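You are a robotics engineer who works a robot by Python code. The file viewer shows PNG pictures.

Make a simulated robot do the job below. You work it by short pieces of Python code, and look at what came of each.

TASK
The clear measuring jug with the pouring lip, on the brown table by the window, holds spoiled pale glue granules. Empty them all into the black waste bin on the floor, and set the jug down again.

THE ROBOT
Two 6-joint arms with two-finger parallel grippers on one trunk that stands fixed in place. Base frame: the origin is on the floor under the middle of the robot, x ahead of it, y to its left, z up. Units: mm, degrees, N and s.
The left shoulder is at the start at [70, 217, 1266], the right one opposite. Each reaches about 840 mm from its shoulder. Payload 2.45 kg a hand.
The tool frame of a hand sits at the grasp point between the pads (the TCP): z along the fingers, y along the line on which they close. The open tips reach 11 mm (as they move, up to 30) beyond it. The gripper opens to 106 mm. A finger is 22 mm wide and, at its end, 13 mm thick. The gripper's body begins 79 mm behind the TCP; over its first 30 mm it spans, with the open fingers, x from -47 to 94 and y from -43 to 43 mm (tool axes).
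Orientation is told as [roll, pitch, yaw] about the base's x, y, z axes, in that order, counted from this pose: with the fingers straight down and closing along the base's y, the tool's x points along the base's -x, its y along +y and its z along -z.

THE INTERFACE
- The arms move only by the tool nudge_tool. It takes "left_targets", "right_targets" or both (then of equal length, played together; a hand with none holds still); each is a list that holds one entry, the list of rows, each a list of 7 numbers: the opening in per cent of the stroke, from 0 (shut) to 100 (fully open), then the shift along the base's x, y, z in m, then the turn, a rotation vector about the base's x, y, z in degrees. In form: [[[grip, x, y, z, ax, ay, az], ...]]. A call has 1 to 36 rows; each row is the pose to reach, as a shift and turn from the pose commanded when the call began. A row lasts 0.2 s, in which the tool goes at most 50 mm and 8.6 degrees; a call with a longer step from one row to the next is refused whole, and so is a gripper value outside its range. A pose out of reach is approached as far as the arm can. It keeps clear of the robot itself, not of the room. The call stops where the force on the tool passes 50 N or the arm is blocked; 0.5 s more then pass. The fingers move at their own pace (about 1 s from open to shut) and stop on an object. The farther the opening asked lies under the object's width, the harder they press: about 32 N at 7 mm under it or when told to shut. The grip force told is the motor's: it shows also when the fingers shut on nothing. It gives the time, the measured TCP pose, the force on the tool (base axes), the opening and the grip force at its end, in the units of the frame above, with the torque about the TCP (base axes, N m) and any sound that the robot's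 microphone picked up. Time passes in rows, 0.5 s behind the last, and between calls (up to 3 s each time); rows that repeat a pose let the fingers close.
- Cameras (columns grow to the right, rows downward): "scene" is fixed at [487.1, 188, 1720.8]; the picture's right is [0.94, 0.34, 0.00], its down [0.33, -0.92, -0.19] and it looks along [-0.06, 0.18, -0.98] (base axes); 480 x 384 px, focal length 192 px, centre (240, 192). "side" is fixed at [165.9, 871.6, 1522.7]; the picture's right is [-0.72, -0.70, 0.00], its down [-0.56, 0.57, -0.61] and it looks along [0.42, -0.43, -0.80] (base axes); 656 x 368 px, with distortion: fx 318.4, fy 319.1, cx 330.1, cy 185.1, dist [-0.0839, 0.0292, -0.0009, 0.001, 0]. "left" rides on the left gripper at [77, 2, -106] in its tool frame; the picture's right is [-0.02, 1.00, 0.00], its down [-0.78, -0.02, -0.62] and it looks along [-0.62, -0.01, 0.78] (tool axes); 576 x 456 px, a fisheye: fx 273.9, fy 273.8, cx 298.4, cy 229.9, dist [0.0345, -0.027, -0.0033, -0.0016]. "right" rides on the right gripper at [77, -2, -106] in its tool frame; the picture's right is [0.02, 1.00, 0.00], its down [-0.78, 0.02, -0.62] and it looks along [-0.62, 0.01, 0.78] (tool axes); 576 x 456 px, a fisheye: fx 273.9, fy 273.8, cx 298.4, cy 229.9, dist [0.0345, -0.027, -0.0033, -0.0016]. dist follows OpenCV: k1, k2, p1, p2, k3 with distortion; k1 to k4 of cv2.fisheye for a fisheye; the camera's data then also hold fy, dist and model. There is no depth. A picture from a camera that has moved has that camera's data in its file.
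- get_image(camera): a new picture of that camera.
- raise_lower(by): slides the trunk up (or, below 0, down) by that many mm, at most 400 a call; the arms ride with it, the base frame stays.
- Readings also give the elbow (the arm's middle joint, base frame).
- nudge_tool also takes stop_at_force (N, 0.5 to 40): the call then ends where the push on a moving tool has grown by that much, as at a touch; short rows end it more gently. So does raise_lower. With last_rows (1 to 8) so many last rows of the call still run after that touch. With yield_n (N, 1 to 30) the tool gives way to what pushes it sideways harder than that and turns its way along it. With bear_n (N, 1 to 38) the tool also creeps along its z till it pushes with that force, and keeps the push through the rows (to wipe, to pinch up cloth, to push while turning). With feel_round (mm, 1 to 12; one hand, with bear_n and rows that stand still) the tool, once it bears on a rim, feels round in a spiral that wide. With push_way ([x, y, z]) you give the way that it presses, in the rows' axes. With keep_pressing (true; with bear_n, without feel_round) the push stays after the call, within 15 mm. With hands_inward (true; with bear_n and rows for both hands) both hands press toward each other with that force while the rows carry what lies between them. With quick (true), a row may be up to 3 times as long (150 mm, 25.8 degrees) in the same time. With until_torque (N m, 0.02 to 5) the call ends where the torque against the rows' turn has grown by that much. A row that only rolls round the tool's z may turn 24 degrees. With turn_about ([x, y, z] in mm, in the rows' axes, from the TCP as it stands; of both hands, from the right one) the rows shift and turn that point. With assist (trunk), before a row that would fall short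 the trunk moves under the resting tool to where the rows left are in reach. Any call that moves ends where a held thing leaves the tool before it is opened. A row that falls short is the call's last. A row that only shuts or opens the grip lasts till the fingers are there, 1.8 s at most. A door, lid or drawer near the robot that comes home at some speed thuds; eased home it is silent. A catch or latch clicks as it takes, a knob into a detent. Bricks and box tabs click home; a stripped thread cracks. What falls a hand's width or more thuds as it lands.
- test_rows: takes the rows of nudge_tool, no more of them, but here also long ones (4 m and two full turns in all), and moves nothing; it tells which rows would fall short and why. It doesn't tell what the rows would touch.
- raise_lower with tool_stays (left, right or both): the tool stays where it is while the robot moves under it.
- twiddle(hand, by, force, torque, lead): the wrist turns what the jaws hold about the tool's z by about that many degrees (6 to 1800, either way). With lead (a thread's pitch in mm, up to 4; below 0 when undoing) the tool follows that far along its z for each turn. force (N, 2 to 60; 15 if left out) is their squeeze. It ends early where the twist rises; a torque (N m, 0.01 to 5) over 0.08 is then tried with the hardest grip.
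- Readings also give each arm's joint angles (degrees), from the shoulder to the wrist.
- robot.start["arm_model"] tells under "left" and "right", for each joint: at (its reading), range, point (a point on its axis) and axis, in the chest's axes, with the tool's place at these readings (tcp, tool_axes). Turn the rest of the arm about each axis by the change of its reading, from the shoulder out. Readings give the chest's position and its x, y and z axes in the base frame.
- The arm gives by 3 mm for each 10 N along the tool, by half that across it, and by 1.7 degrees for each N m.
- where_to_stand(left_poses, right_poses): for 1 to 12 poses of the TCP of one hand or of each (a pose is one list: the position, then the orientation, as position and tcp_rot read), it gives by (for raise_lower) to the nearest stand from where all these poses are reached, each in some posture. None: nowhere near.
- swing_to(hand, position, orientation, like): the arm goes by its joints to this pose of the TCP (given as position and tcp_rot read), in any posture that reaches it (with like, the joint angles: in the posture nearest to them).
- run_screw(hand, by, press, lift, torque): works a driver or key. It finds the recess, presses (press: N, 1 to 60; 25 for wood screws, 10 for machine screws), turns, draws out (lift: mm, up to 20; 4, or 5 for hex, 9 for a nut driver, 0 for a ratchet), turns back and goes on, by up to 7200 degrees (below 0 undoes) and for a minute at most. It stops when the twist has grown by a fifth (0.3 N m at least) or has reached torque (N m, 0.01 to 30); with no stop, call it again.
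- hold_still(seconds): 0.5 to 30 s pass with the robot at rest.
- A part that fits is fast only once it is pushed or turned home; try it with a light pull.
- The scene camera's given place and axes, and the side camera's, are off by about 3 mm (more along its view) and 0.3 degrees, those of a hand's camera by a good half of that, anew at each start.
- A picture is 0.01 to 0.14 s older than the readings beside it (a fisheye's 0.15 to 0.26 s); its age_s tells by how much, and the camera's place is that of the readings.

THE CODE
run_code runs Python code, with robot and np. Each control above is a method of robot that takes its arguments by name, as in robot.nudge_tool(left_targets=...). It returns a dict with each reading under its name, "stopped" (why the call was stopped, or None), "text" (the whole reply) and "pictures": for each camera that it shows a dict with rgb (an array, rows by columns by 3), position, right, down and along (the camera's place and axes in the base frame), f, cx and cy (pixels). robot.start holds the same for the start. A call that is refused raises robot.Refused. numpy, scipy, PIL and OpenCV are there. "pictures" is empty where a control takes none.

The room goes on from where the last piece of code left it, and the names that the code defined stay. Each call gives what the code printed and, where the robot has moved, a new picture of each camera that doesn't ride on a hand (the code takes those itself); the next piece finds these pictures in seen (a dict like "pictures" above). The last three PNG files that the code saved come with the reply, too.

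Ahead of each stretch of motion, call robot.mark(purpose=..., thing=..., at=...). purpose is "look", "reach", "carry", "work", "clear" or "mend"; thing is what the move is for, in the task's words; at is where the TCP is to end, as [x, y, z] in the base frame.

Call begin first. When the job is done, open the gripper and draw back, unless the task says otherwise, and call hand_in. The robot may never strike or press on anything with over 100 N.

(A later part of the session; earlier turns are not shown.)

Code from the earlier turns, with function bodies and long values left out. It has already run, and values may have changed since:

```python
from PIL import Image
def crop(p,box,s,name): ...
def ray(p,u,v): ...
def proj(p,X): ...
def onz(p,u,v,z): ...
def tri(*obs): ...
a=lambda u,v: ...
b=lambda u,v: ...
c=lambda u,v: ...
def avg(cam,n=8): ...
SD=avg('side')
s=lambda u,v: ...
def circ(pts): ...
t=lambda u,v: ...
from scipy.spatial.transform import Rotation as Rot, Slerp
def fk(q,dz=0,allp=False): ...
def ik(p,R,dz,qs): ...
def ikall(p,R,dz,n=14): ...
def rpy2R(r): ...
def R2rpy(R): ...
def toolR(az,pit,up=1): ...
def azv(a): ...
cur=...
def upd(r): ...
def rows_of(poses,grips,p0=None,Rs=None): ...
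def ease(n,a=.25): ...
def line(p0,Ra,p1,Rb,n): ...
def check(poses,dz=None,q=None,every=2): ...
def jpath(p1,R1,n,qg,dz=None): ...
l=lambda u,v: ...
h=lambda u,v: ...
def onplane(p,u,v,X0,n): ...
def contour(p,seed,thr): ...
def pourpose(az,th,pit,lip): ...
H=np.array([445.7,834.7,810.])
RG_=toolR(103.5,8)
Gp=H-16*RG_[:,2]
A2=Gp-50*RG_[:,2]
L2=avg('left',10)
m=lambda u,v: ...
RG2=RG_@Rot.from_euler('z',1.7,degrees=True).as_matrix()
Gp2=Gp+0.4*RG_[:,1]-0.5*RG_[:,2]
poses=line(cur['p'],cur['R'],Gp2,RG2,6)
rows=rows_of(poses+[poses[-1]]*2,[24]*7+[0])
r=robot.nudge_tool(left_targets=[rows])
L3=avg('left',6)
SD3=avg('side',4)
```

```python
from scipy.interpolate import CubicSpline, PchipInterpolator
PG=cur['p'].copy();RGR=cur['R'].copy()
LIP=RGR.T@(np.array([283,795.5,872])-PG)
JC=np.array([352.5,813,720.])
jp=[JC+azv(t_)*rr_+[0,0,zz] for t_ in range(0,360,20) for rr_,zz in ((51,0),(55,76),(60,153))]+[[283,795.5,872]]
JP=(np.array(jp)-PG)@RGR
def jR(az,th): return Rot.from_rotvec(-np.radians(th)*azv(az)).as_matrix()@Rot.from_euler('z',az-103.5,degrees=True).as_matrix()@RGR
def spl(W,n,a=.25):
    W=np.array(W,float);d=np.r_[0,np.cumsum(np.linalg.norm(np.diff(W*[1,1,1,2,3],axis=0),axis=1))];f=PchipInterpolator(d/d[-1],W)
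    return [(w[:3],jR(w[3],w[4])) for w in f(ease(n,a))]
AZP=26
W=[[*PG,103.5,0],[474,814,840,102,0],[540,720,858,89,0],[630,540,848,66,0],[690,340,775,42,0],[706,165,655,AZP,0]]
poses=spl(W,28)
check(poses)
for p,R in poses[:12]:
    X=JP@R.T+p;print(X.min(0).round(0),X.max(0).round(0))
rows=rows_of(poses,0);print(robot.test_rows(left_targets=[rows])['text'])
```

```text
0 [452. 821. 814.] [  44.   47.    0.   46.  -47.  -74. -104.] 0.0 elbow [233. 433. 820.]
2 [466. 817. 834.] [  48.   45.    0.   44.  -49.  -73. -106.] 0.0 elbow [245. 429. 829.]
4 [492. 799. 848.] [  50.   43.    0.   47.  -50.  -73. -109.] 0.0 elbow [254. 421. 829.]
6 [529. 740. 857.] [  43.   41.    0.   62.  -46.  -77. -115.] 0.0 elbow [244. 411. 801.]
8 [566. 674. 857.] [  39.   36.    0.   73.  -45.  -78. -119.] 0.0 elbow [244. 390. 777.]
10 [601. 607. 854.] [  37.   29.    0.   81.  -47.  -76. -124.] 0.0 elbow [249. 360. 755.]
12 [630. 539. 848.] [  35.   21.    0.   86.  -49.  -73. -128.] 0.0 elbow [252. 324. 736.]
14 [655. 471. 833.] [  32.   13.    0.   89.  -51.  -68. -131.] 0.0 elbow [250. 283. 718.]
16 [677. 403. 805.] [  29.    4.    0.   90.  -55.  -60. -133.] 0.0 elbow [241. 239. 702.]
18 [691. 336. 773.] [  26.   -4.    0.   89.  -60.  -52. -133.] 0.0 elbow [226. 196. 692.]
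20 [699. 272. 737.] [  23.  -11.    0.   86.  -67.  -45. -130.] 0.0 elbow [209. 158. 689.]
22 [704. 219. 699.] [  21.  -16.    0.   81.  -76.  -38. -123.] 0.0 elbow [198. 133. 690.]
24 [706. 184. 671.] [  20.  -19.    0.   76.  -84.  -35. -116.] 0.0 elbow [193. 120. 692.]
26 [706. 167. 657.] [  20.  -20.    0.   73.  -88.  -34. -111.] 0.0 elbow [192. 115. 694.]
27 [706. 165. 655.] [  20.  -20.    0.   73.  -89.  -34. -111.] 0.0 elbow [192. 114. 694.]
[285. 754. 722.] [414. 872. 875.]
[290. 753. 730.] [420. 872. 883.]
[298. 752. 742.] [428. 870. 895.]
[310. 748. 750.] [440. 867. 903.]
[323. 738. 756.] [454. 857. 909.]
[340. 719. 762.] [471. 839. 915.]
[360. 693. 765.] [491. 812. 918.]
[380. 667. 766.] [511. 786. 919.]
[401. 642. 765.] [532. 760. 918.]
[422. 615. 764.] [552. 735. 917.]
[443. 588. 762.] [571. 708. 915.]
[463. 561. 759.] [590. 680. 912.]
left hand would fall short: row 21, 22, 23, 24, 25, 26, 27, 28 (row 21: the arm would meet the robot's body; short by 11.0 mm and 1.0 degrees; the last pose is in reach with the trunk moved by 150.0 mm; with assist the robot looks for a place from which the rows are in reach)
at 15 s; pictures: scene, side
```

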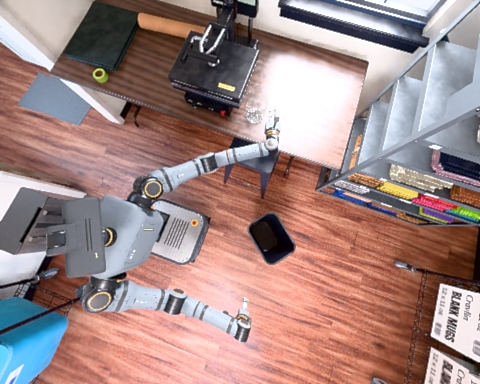

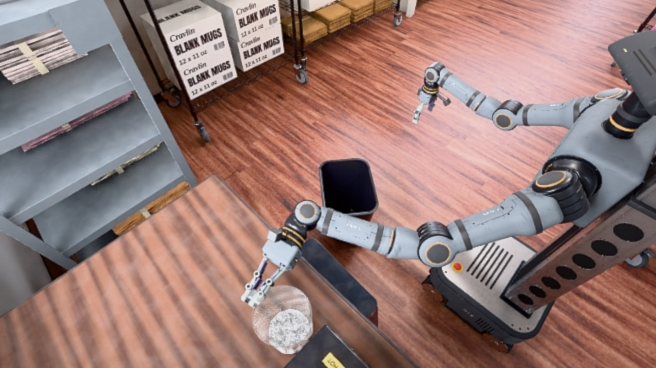

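```python
BIN=np.array([700,205,400.])
def ppose(az,th,lo,lz,side=0):
    R=jR(az,th);lip=np.r_[BIN[:2]+lo*azv(az+90)[:2]+side*azv(az)[:2],lz];return lip-R@LIP,R
for az in (15,8,0,-10,-20,-30):
    key=[ppose(az,*k) for k in ((0,140,720),(35,105,600),(70,30,470),(90,-15,428),(110,-30,408),(135,-30,400))]
    W=[[*PG,103.5,0],[474,814,840,102,0],[540,720,858,86,0],[620,540,848,55,0],[670,340,775,az+17,0],[*key[0][0],az,0]]
    poses=spl(W,14)+key[1:]
    q=cur['q'];print('AZ',az)
    for i,(p,R) in enumerate(poses):
        q,e=ik(p,R,cur['dz'],q)
        if i>=13 or i in (7,9,11): print('  ',i+1,p.round(0),q.round(0),round(e,1))
    print(robot.test_rows(left_targets=[rows_of(poses,0)])['text'])
```

```text
AZ 15
   8 [648. 442. 822.] [  23.   17.    0.  101.  -36.  -61. -138.] 0.0
   10 [675. 311. 760.] [  17.   -2.    0.  100.  -45.  -44. -145.] 0.0
   12 [690. 207. 688.] [  14.  -14.    0.   90.  -55.  -28. -142.] 0.0
   14 [693. 173. 660.] [  13.  -16.    0.   85.  -62.  -23. -136.] 0.0
   15 [703. 136. 648.] [ 14. -18.   0.  79. -71. -17. -93.] 0.0
   16 [708. 120. 608.] [  16.  -16.    0.   67. -119.  -14.   -8.] 0.0
   17 [705. 129. 597.] [  16.  -14.    0.   63. -139.  -16.   34.] 0.0
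   18 [693. 174. 587.] [  14.   -9.    0.   64. -150.  -18.   70.] 0.0
   19 [674. 247. 562.] [  12.   -1.    0.   61. -157.  -25.  110.] 0.0
left hand would fall short: row 12, 13, 14, 15, 16, 17, 18 (row 12: the arm would meet the robot's body; short by 57.0 mm and 4.0 degrees; another posture of the arm reaches the last pose; with assist the robot looks for a place from which the rows are in reach)
AZ 8
   8 [648. 443. 822.] [  21.   21.    0.  103.  -31.  -59. -139.] 0.0
   10 [674. 312. 760.] [  15.    4.    0.  103.  -31.  -42. -151.] 0.0
   12 [687. 208. 688.] [  12.   -9.    0.   93.  -34.  -25. -158.] 0.0
   14 [690. 174. 660.] [  11.  -12.    0.   88.  -38.  -19. -156.] 0.0
   15 [695. 136. 648.] [  12.  -15.    0.   83.  -37.  -13. -124.] 0.0
   16 [697. 120. 608.] [  13.  -14.    0.   72. -123.   -5.   -2.] 0.0
   17 [696. 129. 597.] [  13.  -11.    0.   68. -164.   -9.   61.] 0.0
   18 [690. 175. 587.] [  12.   -7.    0.   69. -164.  -12.   86.] 10.7
   19 [679. 249. 562.] [  11.    1.    0.   64. -164.  -20.  119.] 19.0
left hand would fall short: row 13, 14, 15, 16, 17, 18, 19 (row 13: the arm would meet the robot's body; short by 33.0 mm and 2.0 degrees; another posture of the arm reaches the last pose; with assist the robot looks for a place from which the rows are in reach)
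AZ 0
   8 [649. 443. 823.] [  20.   24.    0.  104.  -25.  -57. -139.] 0.0
   10 [673. 315. 762.] [  13.   11.    0.  104.  -15.  -39. -158.] 0.0
   12 [684. 210. 689.] [  10.   -4.    0.   95.  -14.  -23. -172.] 10.7
   14 [685. 176. 660.] [  10.   -9.    0.   89.  -18.  -16. -172.] 15.4
   15 [685. 137. 648.] [  10.  -10.    0.   87.    7.  -14. -164.] 0.0
   16 [685. 121. 608.] [  10.  -10.    0.   79.   50.   -6. -172.] 8.7
   17 [685. 130. 597.] [  10.   -8.    0.   78.   72.   -6. -172.] 20.5
   18 [685. 176. 587.] [   9.   -1.    0.   77.   99.   -8. -172.] 29.5
   19 [685. 252. 562.] [  11.    9.    0.   70.  134.  -14. -172.] 42.6
left hand would fall short: row 12, 13, 14, 15, 16, 17, 18, 19 (row 12: joint 6 at its end (1 is at the shoulder); short by 9.0 mm and 2.0 degrees; another posture of the arm reaches the last pose; with assist the robot looks for a place from which the rows are in reach)
AZ -10
   8 [649. 444. 823.] [  18.   29.    0.  106.  -18.  -54. -140.] 0.0
   10 [672. 318. 763.] [  12.   21.    0.  105.    6.  -35. -167.] 0.0
   12 [680. 213. 689.] [  10.   -2.    0.   93.  -10.  -18. -172.] 60.8
   14 [681. 179. 660.] [  10.   -8.    0.   85.  -17.  -10. -172.] 63.8
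   15 [674. 141. 648.] [   9.   -6.    0.   93.   21.  -24. -172.] 31.6
   16 [671. 125. 608.] [   8.   -5.    0.   85.   56.  -18. -172.] 23.0
   17 [673. 134. 597.] [   8.   -3.    0.   81.   77.  -17. -172.] 23.6
   18 [681. 179. 587.] [  10.    4.    0.   75.  104.  -19. -172.] 25.2
   19 [694. 254. 562.] [  17.   12.    0.   58.  135.  -29. -172.] 25.8
left hand would fall short: row 11, 12, 13, 14, 15, 16, 17, 18, 19 (row 11: joint 6 at its end (1 is at the shoulder); short by 42.0 mm and 5.0 degrees; another posture of the arm reaches the last pose; with assist the robot looks for a place from which the rows are in reach)
AZ -20
   8 [650. 444. 823.] [  16.   34.    0.  106.  -11.  -51. -140.] 0.0
   10 [671. 322. 765.] [   9.   30.    0.  106.   23.  -31. -172.] 17.8
   12 [676. 217. 690.] [   0.   21.    0.  113.   20.  -31. -172.] 109.1
   14 [676. 183. 660.] [  11.   -7.    0.   80.  -18.   -3. -172.] 112.4
   15 [663. 146. 648.] [   8.    0.    0.   99.   31.  -36. -172.] 65.4
   16 [657. 131. 608.] [   7.    1.    0.   89.   63.  -29. -172.] 37.8
   17 [661. 140. 597.] [   8.    3.    0.   82.   84.  -28. -172.] 29.0
   18 [676. 183. 587.] [  13.    9.    0.   70.  108.  -31. -172.] 23.3
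   19 [702. 254. 562.] [  25.   14.    0.   43.  133.  -44. -172.] 15.1
left hand would fall short: row 10, 11, 12, 13, 14, 15, 16, 17, 18, 19 (row 10: joint 6 at its end (1 is at the shoulder); short by 16.0 mm and 3.0 degrees; another posture of the arm reaches the last pose; with assist the robot looks for a place from which the rows are in reach)
AZ -30
   8 [651. 445. 824.] [  14.   39.    0.  106.   -4.  -47. -140.] 0.0
   10 [670. 326. 768.] [   4.   42.    0.  109.   36.  -27. -172.] 48.7
   12 [673. 222. 691.] [  -7.   40.    0.  119.   36.  -26. -172.] 132.8
   14 [673. 187. 660.] [ -10.   38.    0.  121.   35.  -27. -172.] 161.0
   15 [653. 154. 648.] [   7.    8.    0.  104.   43.  -44. -172.] 93.6
   16 [645. 139. 608.] [   8.    7.    0.   90.   70.  -39. -172.] 54.0
   17 [650. 147. 597.] [  10.    9.    0.   80.   89.  -39. -172.] 37.1
   18 [673. 188. 587.] [  17.   12.    0.   64.  110.  -43. -172.] 24.0
   19 [711. 253. 562.] [  36.   15.    0.   25.  128.  -58. -172.] 19.0
left hand would fall short: row 10, 11, 12, 13, 14, 15, 16, 17, 18, 19 (row 10: joint 6 at its end (1 is at the shoulder); short by 52.0 mm and 11.0 degrees; the last pose is in reach with the trunk moved by -100.0 mm; with assist the robot looks for a place from which the rows are in reach)
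at 15 s; pictures: scene, side
```

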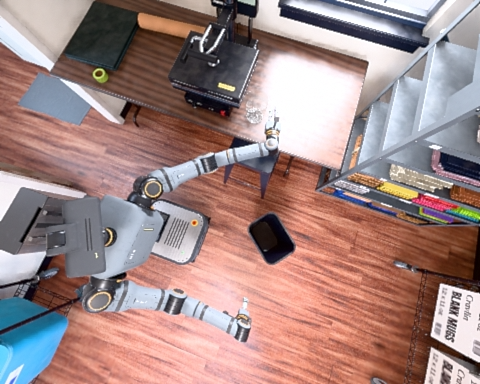

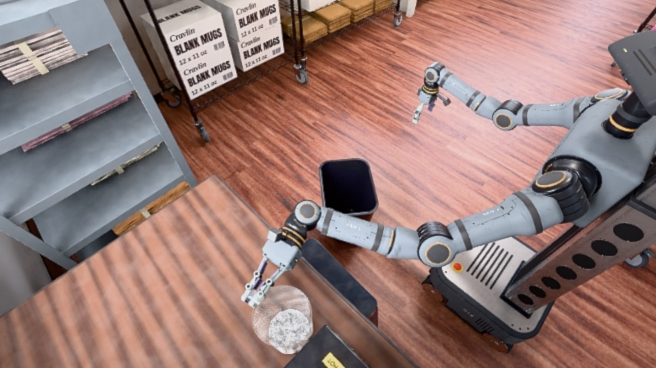

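```python
e1,e2=azv(140),azv(50)
def binclear(p,R):
    X=JP@R.T+p
    # add points along the wall
    X=np.vstack([X]+[X[0:-1:3]*(1-w)+X[2:-1:3]*w for w in np.linspace(.1,.9,9)])
    d=X-BIN;a_=np.abs(d@e1)-(147-40);b_=np.abs(d@e2)-(112-40)
    sd=np.hypot(np.maximum(a_,0),np.maximum(b_,0))+np.minimum(np.maximum(a_,b_),0)-40
    return np.hypot(sd,np.maximum(d[:,2],0)).min()
for az in (12,15,18):
    q=np.array([17,-2,0,100,-45,-44,-145.]);print('AZ',az)
    for th,lz in ((0,760),(20,680),(40,590),(55,525),(70,470),(80,445),(90,426),(100,412),(110,403),(120,398),(135,395)):
        for lo in range(-25,300,5):
            p,R=ppose(az,th,lo,lz);qq,e=ik(p,R,cur['dz'],q)
            if qq[1]>-7.8: break
        q=qq;print('  ',th,'lo',lo,p.round(0),q.round(0),round(e,1),'clear',round(binclear(p,R)))
```

```text
AZ 12
   0 lo 190 [681. 223. 700.] [  11.   -8.    0.   96.  -32.  -28. -159.] 0.0 clear 208
   20 lo 190 [683. 213. 681.] [  10.   -7.    0.   94.  -30.  -23. -140.] 0.0 clear 148
   40 lo 165 [686. 199. 653.] [  10.   -7.    0.   88.  -34.  -16. -115.] 0.0 clear 111
   55 lo 135 [688. 191. 629.] [ 10.  -7.   0.  83. -48. -10. -86.] 0.0 clear 102
   70 lo 95 [690. 183. 608.] [ 11.  -7.   0.  77. -96.  -6. -23.] 0.0 clear 70
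   80 lo 65 [691. 179. 601.] [  11.   -7.    0.   74. -128.   -7.   19.] 0.0 clear 59
   90 lo 35 [691. 178. 595.] [  12.   -7.    0.   71. -146.  -10.   47.] 0.0 clear 57
   100 lo 0 [692. 173. 589.] [  13.   -8.    0.   68. -155.  -13.   66.] 0.0 clear 62
   110 lo -25 [691. 179. 582.] [  13.   -7.    0.   65. -160.  -16.   81.] 0.0 clear 63
   120 lo -25 [684. 209. 574.] [  12.   -3.    0.   64. -163.  -19.   98.] 0.0 clear 70
   135 lo -25 [675. 253. 557.] [  12.    1.    0.   60. -164.  -24.  119.] 1.9 clear 66
AZ 15
   0 lo 205 [677. 236. 700.] [  11.   -7.    0.   97.  -37.  -29. -153.] 0.0 clear 208
   20 lo 200 [680. 221. 681.] [  10.   -8.    0.   94.  -37.  -24. -133.] 0.0 clear 148
   40 lo 175 [684. 208. 653.] [  10.   -8.    0.   88.  -43.  -17. -106.] 0.0 clear 108
   55 lo 145 [686. 200. 629.] [ 10.  -8.   0.  83. -60. -12. -74.] 0.0 clear 105
   70 lo 105 [688. 192. 608.] [ 11.  -8.   0.  77. -96.  -9. -22.] 0.0 clear 75
   80 lo 75 [689. 188. 601.] [  11.   -8.    0.   74. -119.  -10.   10.] 0.0 clear 65
   90 lo 45 [690. 187. 595.] [  12.   -8.    0.   71. -135.  -12.   36.] 0.0 clear 61
   100 lo 15 [690. 187. 589.] [  12.   -7.    0.   68. -145.  -15.   56.] 0.0 clear 67
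   110 lo -20 [691. 183. 582.] [  14.   -8.    0.   64. -151.  -18.   72.] 0.0 clear 67
   120 lo -25 [684. 208. 574.] [  13.   -5.    0.   63. -154.  -21.   88.] 0.0 clear 70
   135 lo -25 [672. 251. 557.] [  12.   -0.    0.   60. -158.  -25.  112.] 0.0 clear 65
AZ 18
   0 lo 220 [670. 249. 700.] [  10.   -7.    0.   98.  -42.  -31. -149.] 0.0 clear 208
   20 lo 215 [675. 235. 681.] [  10.   -7.    0.   94.  -42.  -26. -128.] 0.0 clear 146
   40 lo 190 [679. 221. 653.] [  9.  -7.   0.  89. -50. -19. -99.] 0.0 clear 105
   55 lo 160 [682. 214. 629.] [  9.  -7.   0.  83. -66. -14. -67.] 0.0 clear 99
   70 lo 120 [684. 206. 608.] [ 10.  -7.   0.  77. -96. -12. -23.] 0.0 clear 82
   80 lo 90 [686. 202. 601.] [  11.   -7.    0.   74. -113.  -12.    5.] 0.0 clear 72
   90 lo 60 [686. 200. 595.] [  11.   -7.    0.   72. -127.  -14.   28.] 0.0 clear 69
   100 lo 25 [688. 196. 589.] [  12.   -8.    0.   68. -137.  -17.   48.] 0.0 clear 71
   110 lo -5 [687. 197. 582.] [  13.   -7.    0.   65. -144.  -20.   65.] 0.0 clear 74
   120 lo -25 [684. 208. 574.] [  13.   -6.    0.   62. -148.  -23.   81.] 0.0 clear 71
   135 lo -25 [670. 250. 557.] [  12.   -2.    0.   60. -152.  -27.  104.] 0.0 clear 64
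at 15 s; pictures: none, as the robot has not moved
```

```python
AZP=15
K=np.array([(0,215,755),(20,205,672),(40,180,580),(55,149,513),(70,108,456),(80,78,430),(90,47,410),(100,15,397),(110,-14,389),(120,-24,385),(135,-27,383)],float)
fK=PchipInterpolator(K[:,0],K[:,1:])
pp=lambda th:ppose(AZP,th,*fK(th))
W=[[*PG,103.5,0],[474,814,840,102,0],[540,720,858,87,0],[615,550,848,60,0],[660,380,790,34,0],[*pp(0)[0],AZP,0]]
print(robot.test_rows(left_targets=[rows_of(spl(W,16)+[pp(t_) for t_ in np.linspace(7,135,20)],0)])['text'])
poses=spl(W,28);check(poses,every=4)
for p,R in poses[10:20]:
    X=JP@R.T+p;print(X.min(0).round(0),X.max(0).round(0))
rows=rows_of(poses,0);tt=robot.test_rows(left_targets=[rows])['text'];print(tt)
t2=robot.test_rows(left_targets=[rows_of(spl(W,16)+[pp(t_) for t_ in np.linspace(7,135,20)],0)])['text']
if 'every row' in tt and 'every row' in t2:
    robot.mark(purpose='carry',thing='clear measuring jug',at=poses[-1][0].round(0).tolist())
    r=robot.nudge_tool(left_targets=[rows]);upd(r)
    L4=avg('left',4);crop(L4,(0,0,576,456),2,'a.png')
```

```text
every row is in reach
0 [452. 821. 814.] [  44.   47.    0.   46.  -47.  -74. -103.] 0.0 elbow [233. 433. 820.]
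4 [488. 804. 846.] [  50.   44.    0.   46.  -50.  -73. -108.] 0.0 elbow [254. 422. 831.]
8 [553. 695. 858.] [  37.   39.    0.   74.  -41.  -77. -119.] 0.0 elbow [231. 406. 781.]
12 [606. 575. 850.] [  30.   31.    0.   91.  -38.  -73. -127.] 0.0 elbow [221. 370. 739.]
16 [644. 454. 823.] [  23.   19.    0.  101.  -37.  -62. -136.] 0.0 elbow [208. 312. 699.]
20 [666. 338. 767.] [  16.    5.    0.  103.  -37.  -46. -146.] 0.0 elbow [179. 241. 669.]
24 [673. 262. 710.] [  11.   -4.    0.   99.  -36.  -32. -151.] 0.0 elbow [154. 198. 661.]
27 [674. 246. 695.] [  10.   -5.    0.   97.  -36.  -29. -153.] 0.0 elbow [149. 189. 660.]
[424. 618. 763.] [552. 738. 916.]
[442. 595. 761.] [569. 715. 914.]
[461. 573. 758.] [586. 691. 911.]
[479. 549. 755.] [601. 668. 908.]
[497. 524. 750.] [615. 644. 903.]
[512. 499. 742.] [631. 619. 895.]
[526. 474. 731.] [646. 593. 884.]
[540. 448. 718.] [660. 567. 871.]
[553. 422. 705.] [672. 542. 858.]
[564. 397. 691.] [683. 517. 844.]
every row is in reach
time_s: 21.5
left_position: [675.2, 245.1, 692.4]
left_tcp_rot: [-10.1, 81.7, -175.3]
left_wrist_force: [0.4, 0.4, -2.5]
left_wrist_torque: [-0.19, -0.07, 0.02]
left_grip_width: 9.4
left_grip_force: 32.4
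left_joint angles: [9.6, -5.3, 0.0, 97.8, -35.5, -28.8, -152.6]
left_elbow: [146.1, 188.0, 659.3]
right_position: [640.6, -216.7, 580.0]
right_tcp_rot: [0.0, 0.2, -0.1]
right_wrist_force: [-0.4, -0.3, 0.2]
right_wrist_torque: [0.02, 0.03, -0.01]
right_grip_width: 105.9
right_grip_force: 0.1
right_joint angles: [49.5, 0.0, 0.0, 50.0, 0.0, -99.4, 0.0]
right_elbow: [315.9, -216.9, 776.9]
left joints allow a turn about the tool's z of: [20.0, -320.0]
trunk travel left (down, up): [-419.0, 521.0]
chest position: [3.6, 0.3, 946.6]
chest axes: [[1.0, 0.0, -0.0039], [0.0, 1.0, -0.0002], [0.0039, 0.0002, 1.0]]
at 21 s; pictures: scene, side, a.png
```

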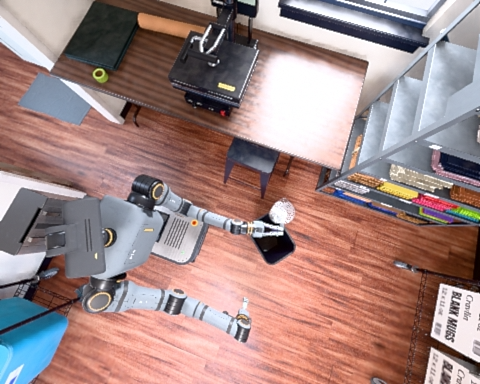

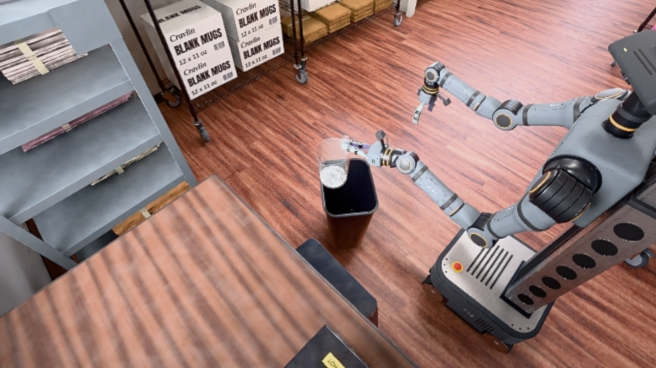

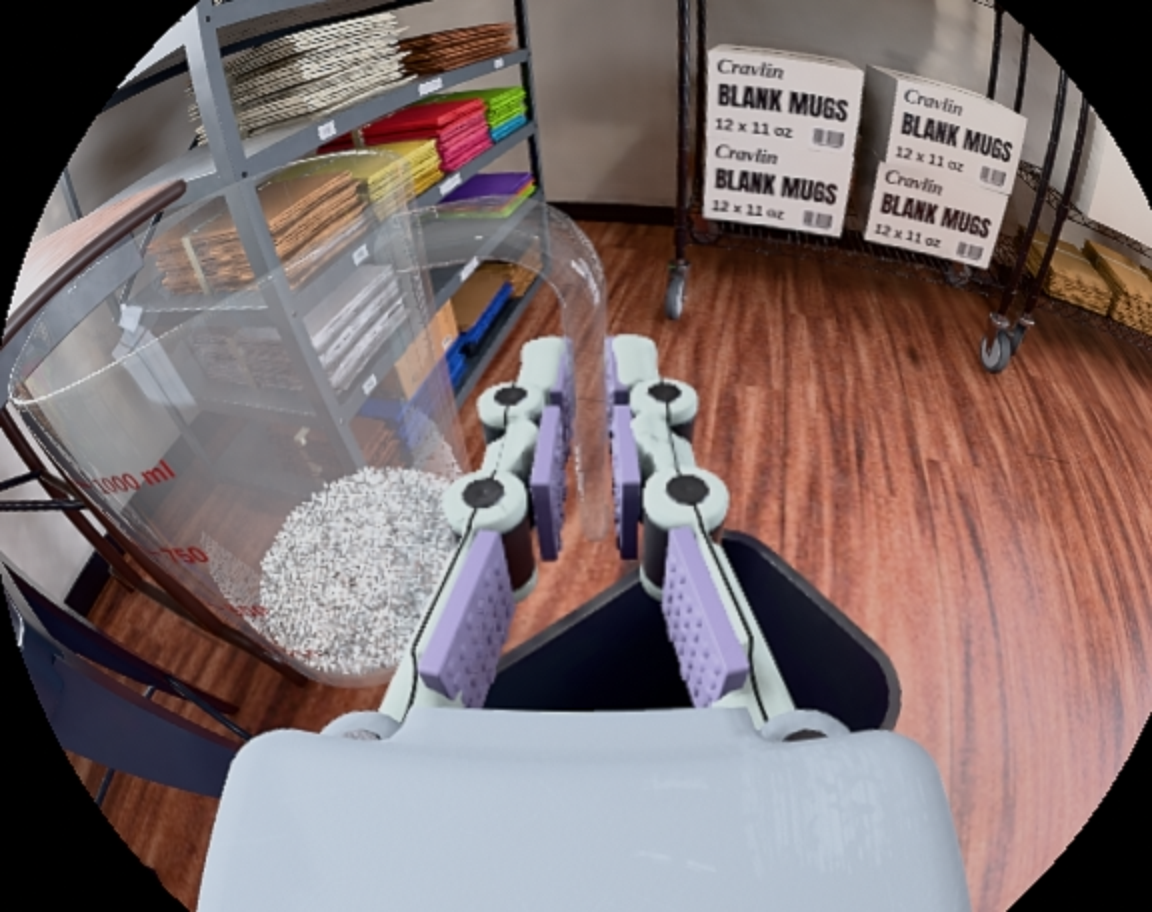

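```python
for uv in ((490,662),(560,617),(635,572),(790,566),(860,628),(901,700)):
    X=onz(L4,uv[0]/2-.5,uv[1]/2-.5,400);print(X,round((X-BIN)@e1),round((X-BIN)@e2))
v=np.r_[2,4.5,6.5,7.5,7.5,7.5,7,6.5,6,5.5,5,4.5,4,3.5,3,3,np.full(18,2.7),2,1];ths=np.cumsum(v)*135/v.sum();print(len(ths),ths)
pour=[pp(t_) for t_ in ths]
print([round(binclear(*x)) for x in pour])
check(pour,every=3)
rows=rows_of(pour,0,*pp(0));print(robot.test_rows(left_targets=[rows])['text'])
```

```text
[713.08 353.97 400.  ] 86 123
[763.67 313.56 400.  ] 21 124
[817.33 265.6  400.  ] -51 122
[848.36 138.89 400.  ] -156 45
[798.82  77.29 400.  ] -158 -34
[740.59  42.1  400.  ] -136 -99
36 [  2.     6.5   12.99  20.48  27.98  35.47  42.47  48.96  54.96  60.46
  65.45  69.95  73.95  77.44  80.44  83.44  86.14  88.83  91.53  94.23
  96.93  99.63 102.32 105.02 107.72 110.42 113.12 115.81 118.51 121.21
 123.91 126.61 129.3  132.   134.   135.  ]
[197, 180, 159, 138, 119, 104, 96, 94, 95, 86, 76, 67, 61, 57, 54, 52, 51, 50, 49, 49, 50, 52, 54, 56, 56, 58, 59, 61, 62, 63, 64, 65, 64, 62, 60, 59]
0 [675. 244. 693.] [  10.   -6.    0.   97.  -36.  -28. -151.] 0.0 elbow [149. 188. 660.]
3 [679. 226. 673.] [  10.   -7.    0.   93.  -38.  -23. -131.] 0.0 elbow [148. 182. 661.]
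6 [683. 212. 638.] [  9.  -7.   0.  86. -48. -15. -97.] 0.0 elbow [147. 182. 660.]
9 [686. 201. 608.] [ 10.  -7.   0.  78. -83. -10. -45.] 0.0 elbow [150. 182. 661.]
12 [688. 194. 590.] [  11.   -7.    0.   72. -120.  -10.    6.] 0.0 elbow [156. 181. 663.]
15 [689. 190. 583.] [  12.   -7.    0.   69. -136.  -12.   32.] 0.0 elbow [160. 181. 664.]
18 [689. 188. 578.] [  13.   -7.    0.   67. -145.  -15.   48.] 0.0 elbow [163. 181. 665.]
21 [690. 187. 574.] [  13.   -7.    0.   64. -150.  -17.   62.] 0.0 elbow [167. 181. 666.]
24 [690. 187. 569.] [  14.   -7.    0.   61. -154.  -20.   74.] 0.0 elbow [170. 181. 668.]
27 [686. 200. 564.] [  14.   -6.    0.   60. -156.  -22.   86.] 0.0 elbow [170. 188. 667.]
30 [681. 220. 558.] [  14.   -3.    0.   59. -158.  -24.   98.] 0.0 elbow [168. 200. 665.]
33 [675. 241. 549.] [  14.   -1.    0.   57. -160.  -27.  109.] 0.0 elbow [168. 211. 665.]
35 [673. 249. 545.] [  14.   -0.    0.   55. -160.  -28.  114.] 0.0 elbow [169. 216. 665.]
every row is in reach
at 21 s; pictures: scene, side
```

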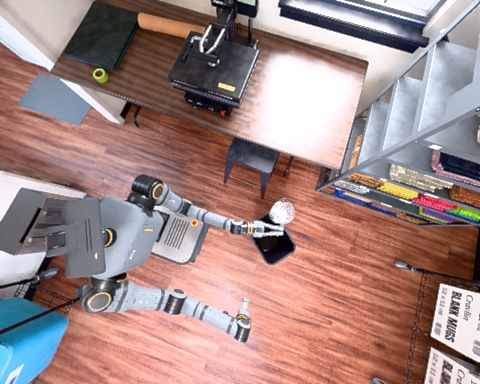

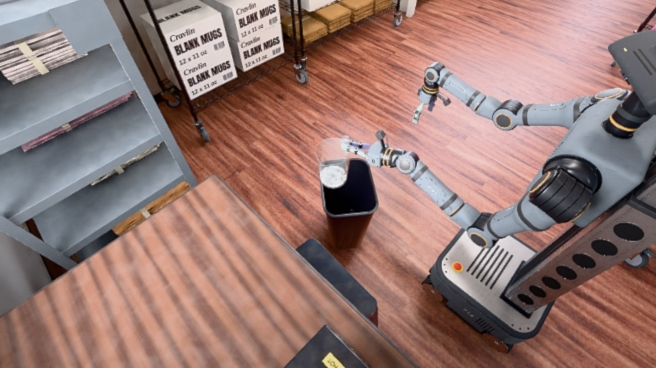

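```python
robot.mark(purpose='work',thing='glue granules into the black waste bin',at=pour[-1][0].round(0).tolist())
r=robot.nudge_tool(left_targets=[rows]);upd(r)
L5=avg('left',1);crop(L5,(0,0,576,456),2,'a.png')
S5=avg('side',3);crop(S5,(280,120,440,270),6,'b.png')
C5=avg('scene',3);crop(C5,(225,195,320,285),10,'c.png')
```

```text
time_s: 28.9
left_position: [672.0, 248.7, 544.9]
left_tcp_rot: [97.5, -43.0, -85.6]
left_wrist_force: [-0.3, 0.0, -0.9]
left_wrist_torque: [0.14, 0.06, -0.03]
left_grip_width: 9.4
left_grip_force: 31.6
left_joint angles: [12.6, -0.4, 0.0, 57.7, -158.7, -27.2, 112.7]
left_elbow: [164.2, 214.1, 662.2]
right_position: [640.5, -216.7, 580.1]
right_tcp_rot: [0.0, 0.2, -0.1]
right_wrist_force: [-0.1, 0.0, 0.6]
right_wrist_torque: [-0.02, -0.03, -0.01]
right_grip_width: 105.9
right_grip_force: 0.0
right_joint angles: [49.5, 0.0, 0.0, 50.0, 0.0, -99.4, 0.0]
right_elbow: [315.9, -216.9, 776.9]
left joints allow a turn about the tool's z of: [280.0, -60.0]
trunk travel left (down, up): [-419.0, 521.0]
chest position: [3.4, 0.2, 946.6]
chest axes: [[1.0, 0.0, -0.0038], [0.0, 1.0, -0.0001], [0.0038, 0.0001, 1.0]]
at 29 s; pictures: scene, side, a.png, b.png, c.png
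```

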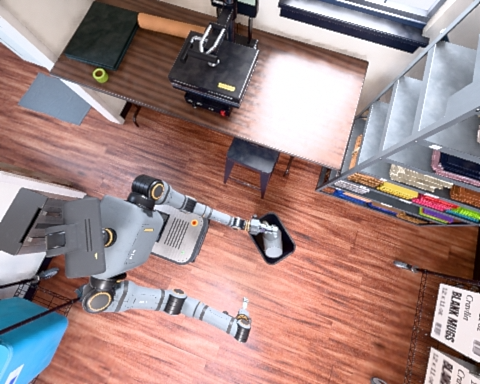

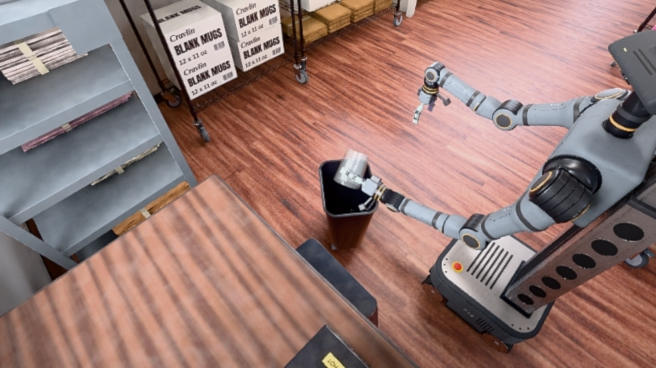

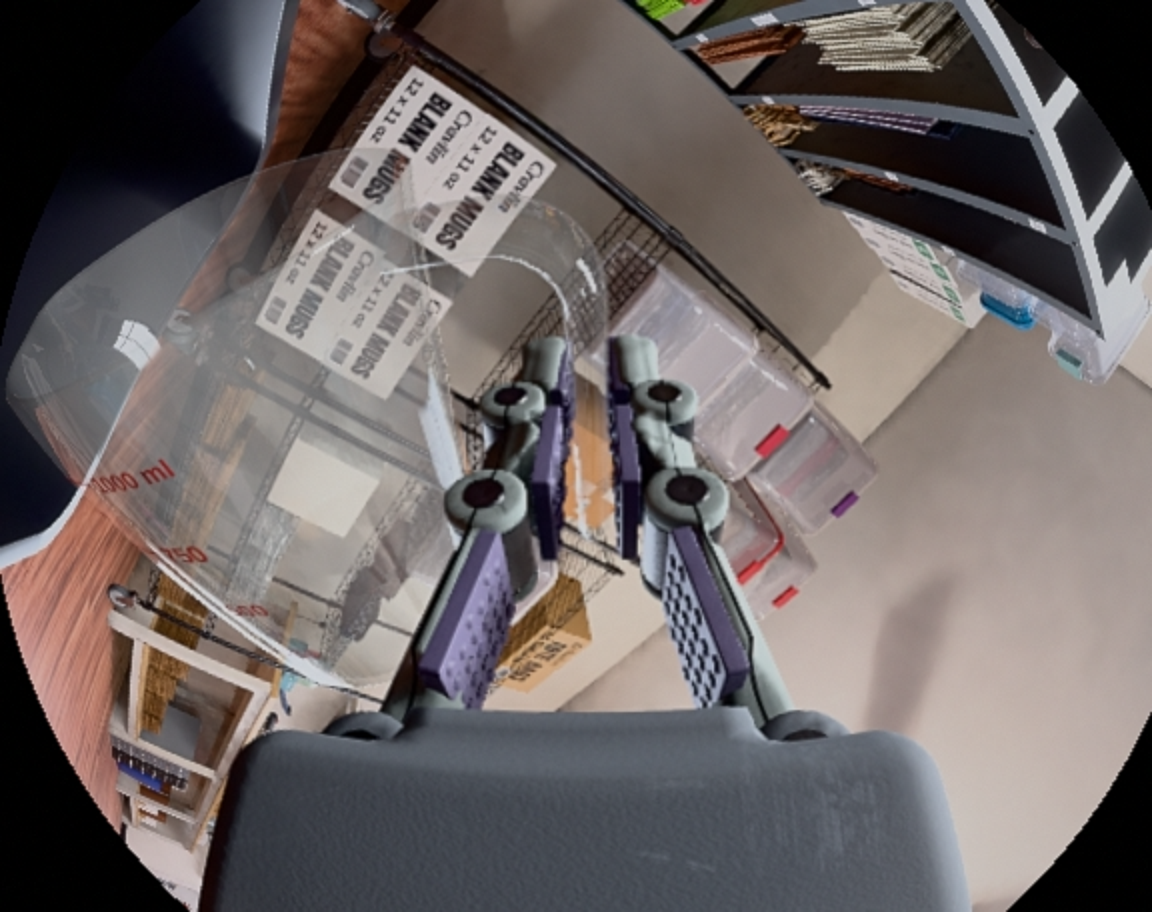

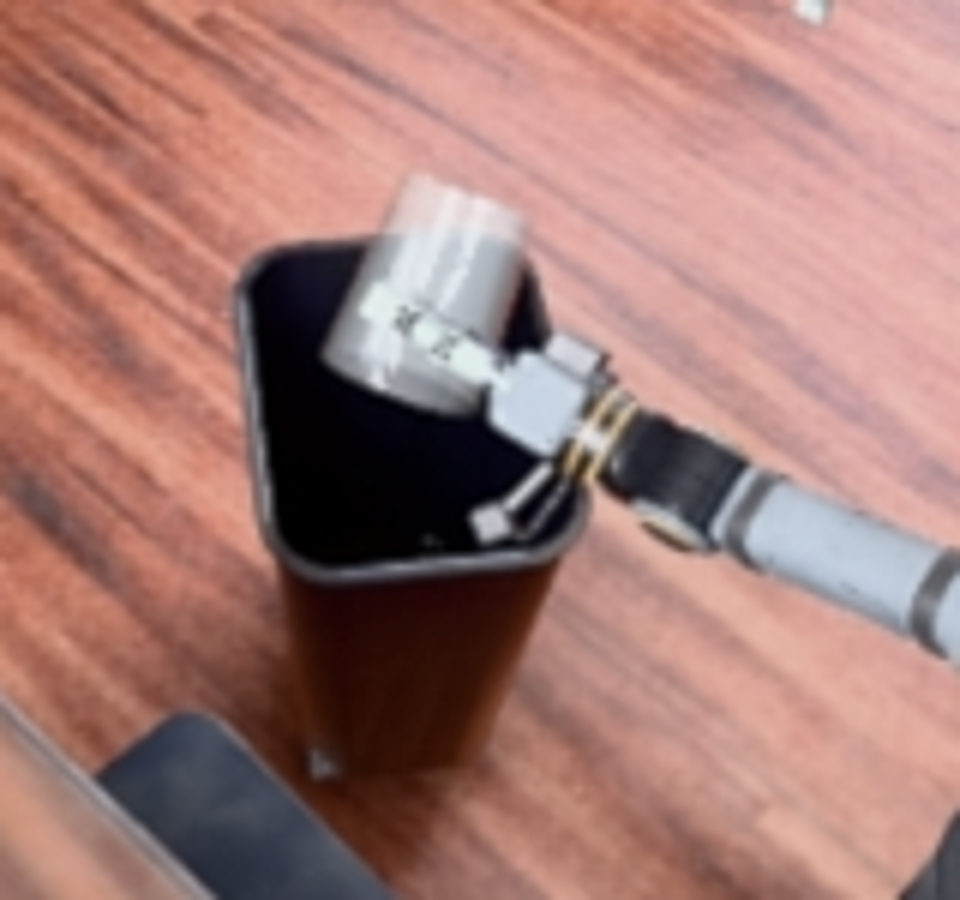

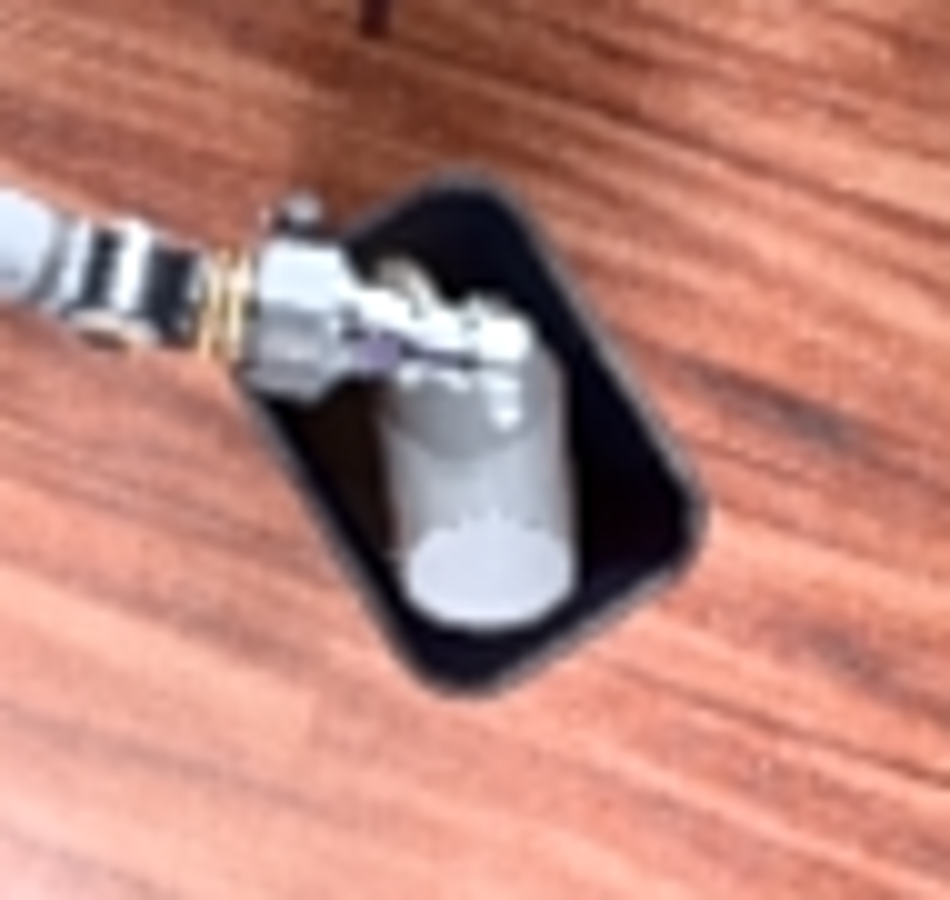

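```python
S5=avg('side',10);C5=avg('scene',10);L5=avg('left',6);R5=avg('right',4)
def cr(p,box,s_,gam=1):
    a_=255*(np.clip(p['rgb']/255,0,1)**gam);return np.array(Image.fromarray(a_.astype(np.uint8)).crop(box).resize(((box[2]-box[0])*s_,(box[3]-box[1])*s_),Image.BICUBIC))
Image.fromarray(np.hstack([cr(SD,(315,225,365,270),12,.7),cr(S5,(315,225,365,270),12,.7)])).save('a.png')
crop(L5,(0,60,260,360),4,'b.png');crop(R5,(0,0,576,456),2,'c.png')
print(onz(S5,280+320/6-.5,120+768/6-.5,5),onz(C5,225+40-.5,195+28-.5,15))
print([onz(*c(*q),5).round(0) for q in ((460,420),(325,320),(635,220))])
```

```text
[676.56 328.12   5.  ] [671.18 310.97  15.  ]
[array([826., 183.,   5.]), array([741.,  86.,   5.]), array([670., 314.,   5.])]
at 29 s; pictures: a.png, b.png, c.png
```

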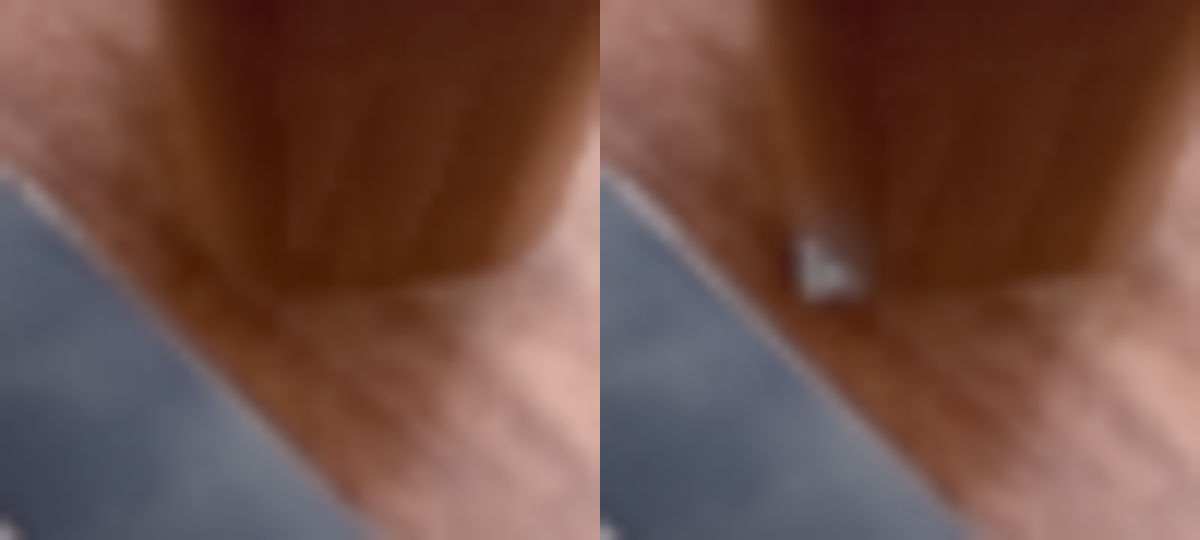

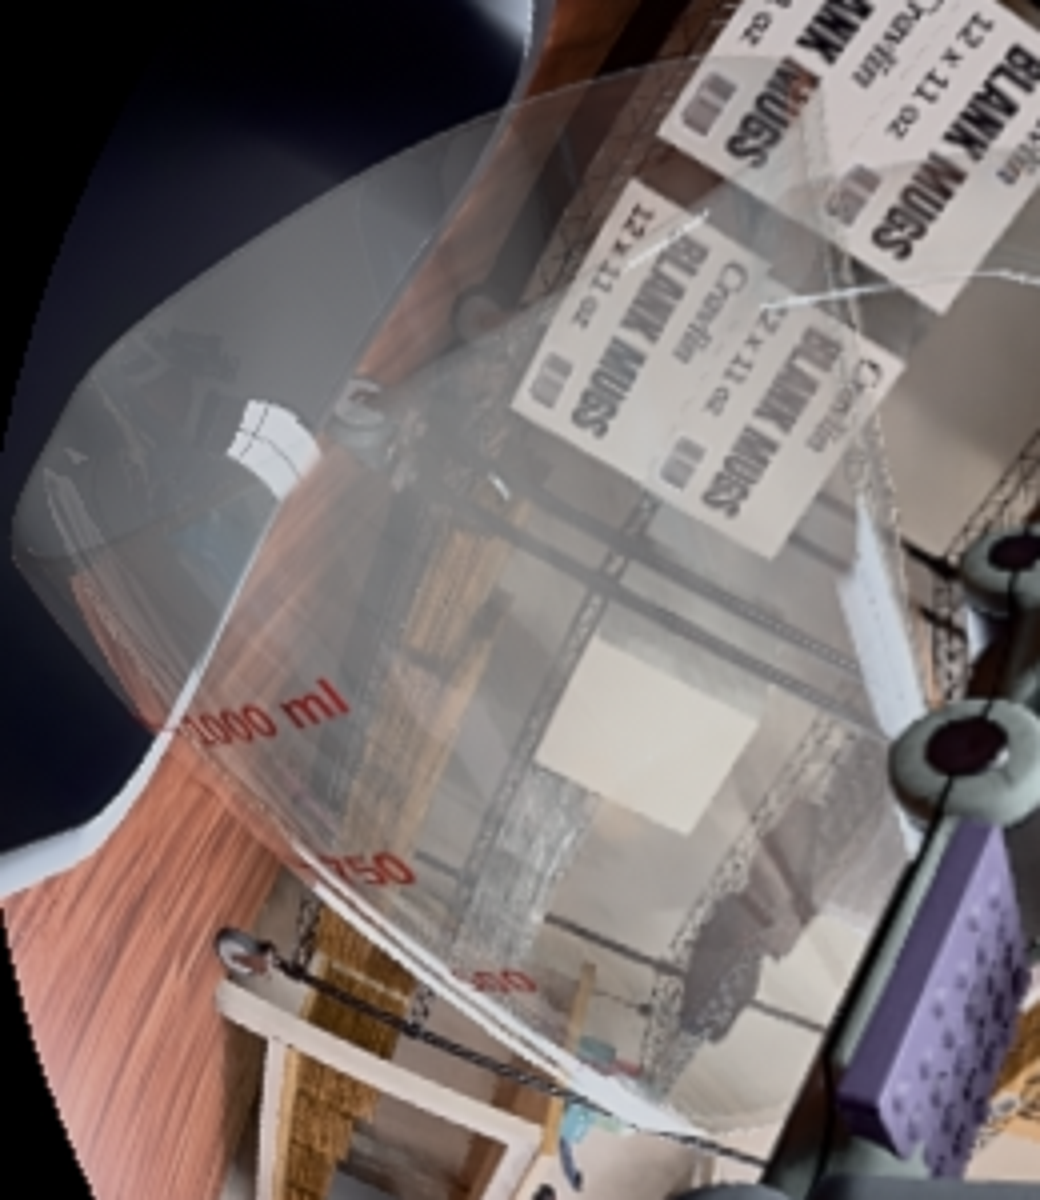

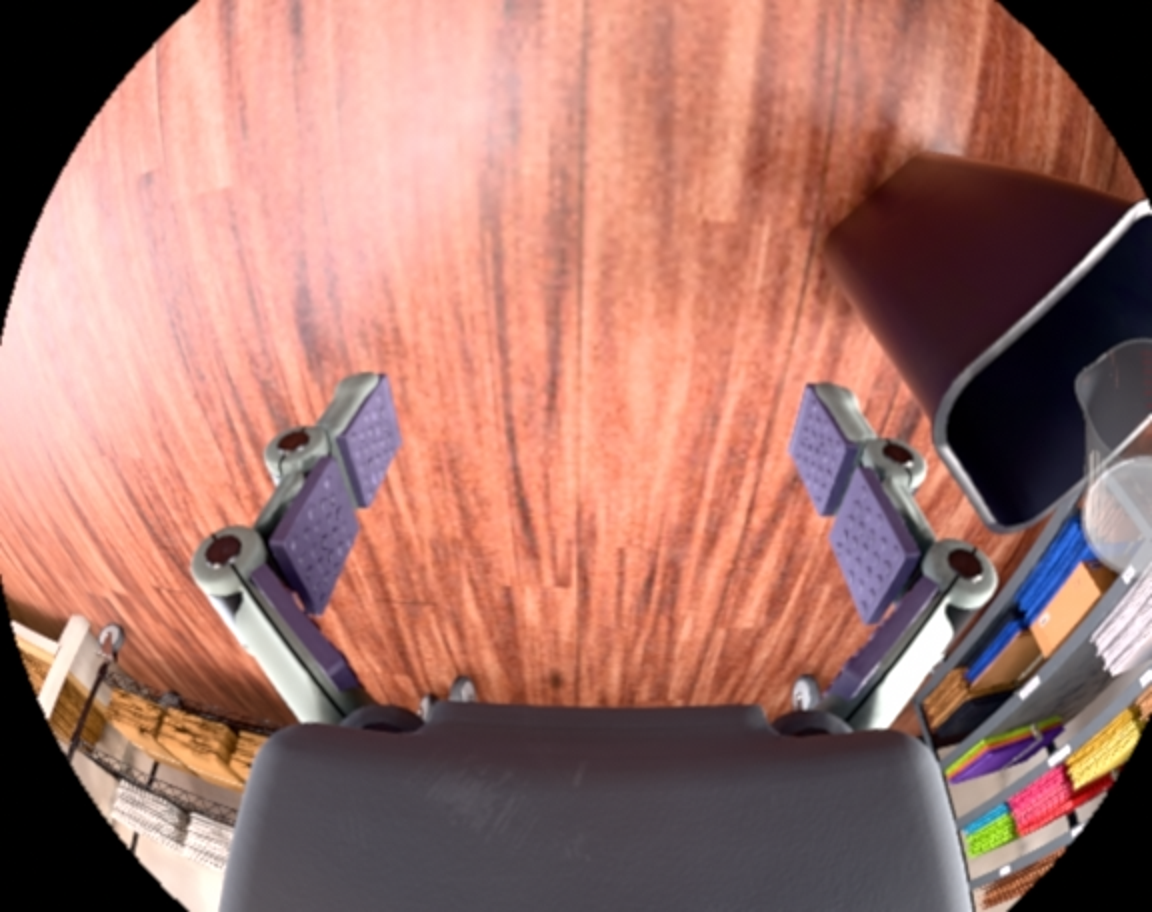

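```python
PD=PG+[18,-4,0]
W=[[*pp(t_)[0],AZP,t_] for t_ in (135,110,85)]+[[685,212,620,AZP+1,58],[676,270,700,22,30],[655,385,795,36,8],[615,550,848,60,0],[545,715,856,86,-.5],[482,800,836,101,-.7],[*(PD+[0,0,9]),103.5,-.7]]
poses=spl(W,36,.14);check(poses,every=3)
print([round(binclear(*x)) for x in poses[:20]])
for p,R in poses[20:]:
    X=JP@R.T+p;print(X.min(0).round(0),X.max(0).round(0))
rows=rows_of(poses,0,*pp(135));tt=robot.test_rows(left_targets=[rows])['text'];print(tt)
print(max(np.degrees(Rot.from_matrix(poses[i+1][1]@poses[i][1].T).magnitude()) for i in range(35)),max(np.linalg.norm(poses[i+1][0]-poses[i][0]) for i in range(35)))
```

```text
0 [674. 246. 546.] [  14.   -1.    0.   56. -160.  -28.  113.] 0.0 elbow [169. 214. 665.]
3 [685. 204. 558.] [  15.   -5.    0.   58. -158.  -25.   94.] 0.0 elbow [173. 191. 668.]
6 [689. 189. 578.] [  13.   -7.    0.   67. -145.  -15.   49.] 0.0 elbow [163. 182. 665.]
9 [685. 209. 616.] [ 10.  -6.   0.  80. -75. -11. -53.] 0.0 elbow [149. 185. 661.]
12 [679. 252. 678.] [  10.   -4.    0.   93.  -42.  -24. -108.] 0.0 elbow [150. 197. 660.]
15 [669. 313. 743.] [  13.    2.    0.  101.  -38.  -40. -127.] 0.0 elbow [167. 225. 665.]
18 [654. 391. 798.] [  19.   11.    0.  104.  -37.  -55. -134.] 0.0 elbow [191. 275. 680.]
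21 [634. 482. 834.] [  24.   22.    0.  100.  -37.  -66. -133.] 0.0 elbow [211. 329. 708.]
24 [606. 577. 850.] [  30.   31.    0.   91.  -38.  -73. -127.] 0.0 elbow [221. 371. 740.]
27 [568. 671. 855.] [  35.   38.    0.   78.  -40.  -76. -121.] 0.0 elbow [229. 400. 772.]
30 [517. 756. 851.] [  43.   42.    0.   60.  -45.  -76. -114.] 0.0 elbow [241. 416. 805.]
33 [475. 808. 830.] [  49.   44.    0.   44.  -51.  -74. -106.] 0.0 elbow [251. 423. 828.]
35 [469. 817. 821.] [  50.   44.    0.   40.  -52.  -73. -104.] 0.0 elbow [254. 423. 833.]
[60, 64, 61, 58, 57, 56, 49, 55, 72, 94, 94, 102, 122, 147, 178, 215, 254, 284, 305, 327]
[521. 473. 723.] [641. 591. 882.]
[508. 498. 738.] [628. 618. 894.]
[495. 523. 749.] [614. 643. 903.]
[478. 549. 756.] [600. 668. 909.]
[461. 574. 758.] [586. 692. 911.]
[443. 598. 760.] [570. 717. 914.]
[424. 622. 762.] [552. 742. 916.]
[406. 645. 764.] [536. 765. 917.]
[387. 668. 764.] [519. 786. 918.]
[369. 687. 764.] [500. 807. 918.]
[348. 706. 759.] [479. 826. 914.]
[330. 723. 753.] [460. 842. 907.]
[316. 735. 746.] [447. 854. 900.]
[308. 744. 738.] [438. 862. 893.]
[303. 748. 732.] [433. 867. 886.]
[302. 750. 730.] [431. 868. 884.]
every row is in reach
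11.822512993066375 34.51383786433646
at 29 s; pictures: scene, side
```

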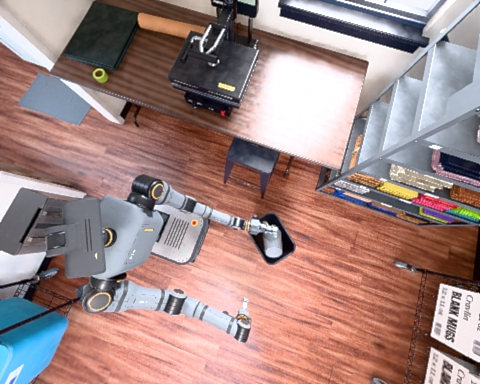

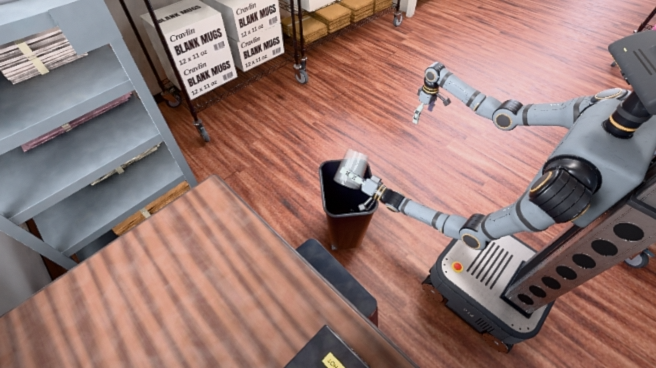

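```python
Wa=np.array(W,float);d=np.r_[0,np.cumsum(np.linalg.norm(np.diff(Wa*[1,1,1,2,3],axis=0),axis=1))];f=PchipInterpolator(d/d[-1],Wa)
u=np.linspace(0,1,400);D=[(w[:3],jR(w[3],w[4])) for w in f(u)]
cst=np.r_[0,np.cumsum([max(np.linalg.norm(D[i+1][0]-D[i][0])/48,np.degrees(Rot.from_matrix(D[i+1][1]@D[i][1].T).magnitude())/8.4) for i in range(399)])]
v=np.r_[.3,.7,np.ones(29),.85,.65,.45,.28,.12];print(cst[-1],v.sum())
uu=np.interp(np.cumsum(v)/v.sum()*cst[-1],cst,u);poses=[(w[:3],jR(w[3],w[4])) for w in f(uu)]
rows=rows_of(poses,0,*pp(135));tt=robot.test_rows(left_targets=[rows])['text'];print(tt)
if cst[-1]<=v.sum() and 'every row' in tt:
    robot.mark(purpose='carry',thing='clear measuring jug',at=PD.round(0).tolist())
    r=robot.nudge_tool(left_targets=[rows]);upd(r)
    L6=avg('left',4);crop(L6,(0,0,576,456),2,'a.png')
    C6=avg('scene',8);Image.fromarray(cr(C6,(230,195,315,280),11,.7)).save('b.png')
    print(np.degrees(Rot.from_matrix(cur['R']@RGR.T).as_rotvec()),cur['p']-PD)
```

```text
26.19065223440629 32.349999999999994
every row is in reach
time_s: 37.4
left_position: [469.6, 813.8, 820.1]
left_tcp_rot: [-17.2, 81.7, -93.9]
left_wrist_force: [0.7, -0.1, -1.2]
left_wrist_torque: [0.02, -0.13, 0.0]
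left_grip_width: 9.4
left_grip_force: 32.0
left_joint angles: [48.1, 44.5, 0.0, 43.4, -50.5, -74.1, -104.6]
left_elbow: [250.3, 425.3, 828.4]
right_position: [640.2, -216.4, 580.2]
right_tcp_rot: [-0.1, 0.2, -0.1]
right_wrist_force: [0.0, 0.5, 0.6]
right_wrist_torque: [-0.01, -0.02, 0.01]
right_grip_width: 105.9
right_grip_force: 0.1
right_joint angles: [49.5, 0.1, 0.0, 50.0, 0.1, -99.4, 0.0]
right_elbow: [317.5, -217.3, 778.0]
left joints allow a turn about the tool's z of: [60.0, -270.0]
trunk travel left (down, up): [-419.0, 521.0]
chest position: [4.3, 2.1, 945.9]
chest axes: [[1.0, 0.0, -0.0038], [0.0, 1.0, -0.0018], [0.0038, 0.0018, 1.0]]
[ 0.02  0.62 -0.04] [ 1.  -2.9  8.1]
at 37 s; pictures: scene, side, a.png, b.png
```

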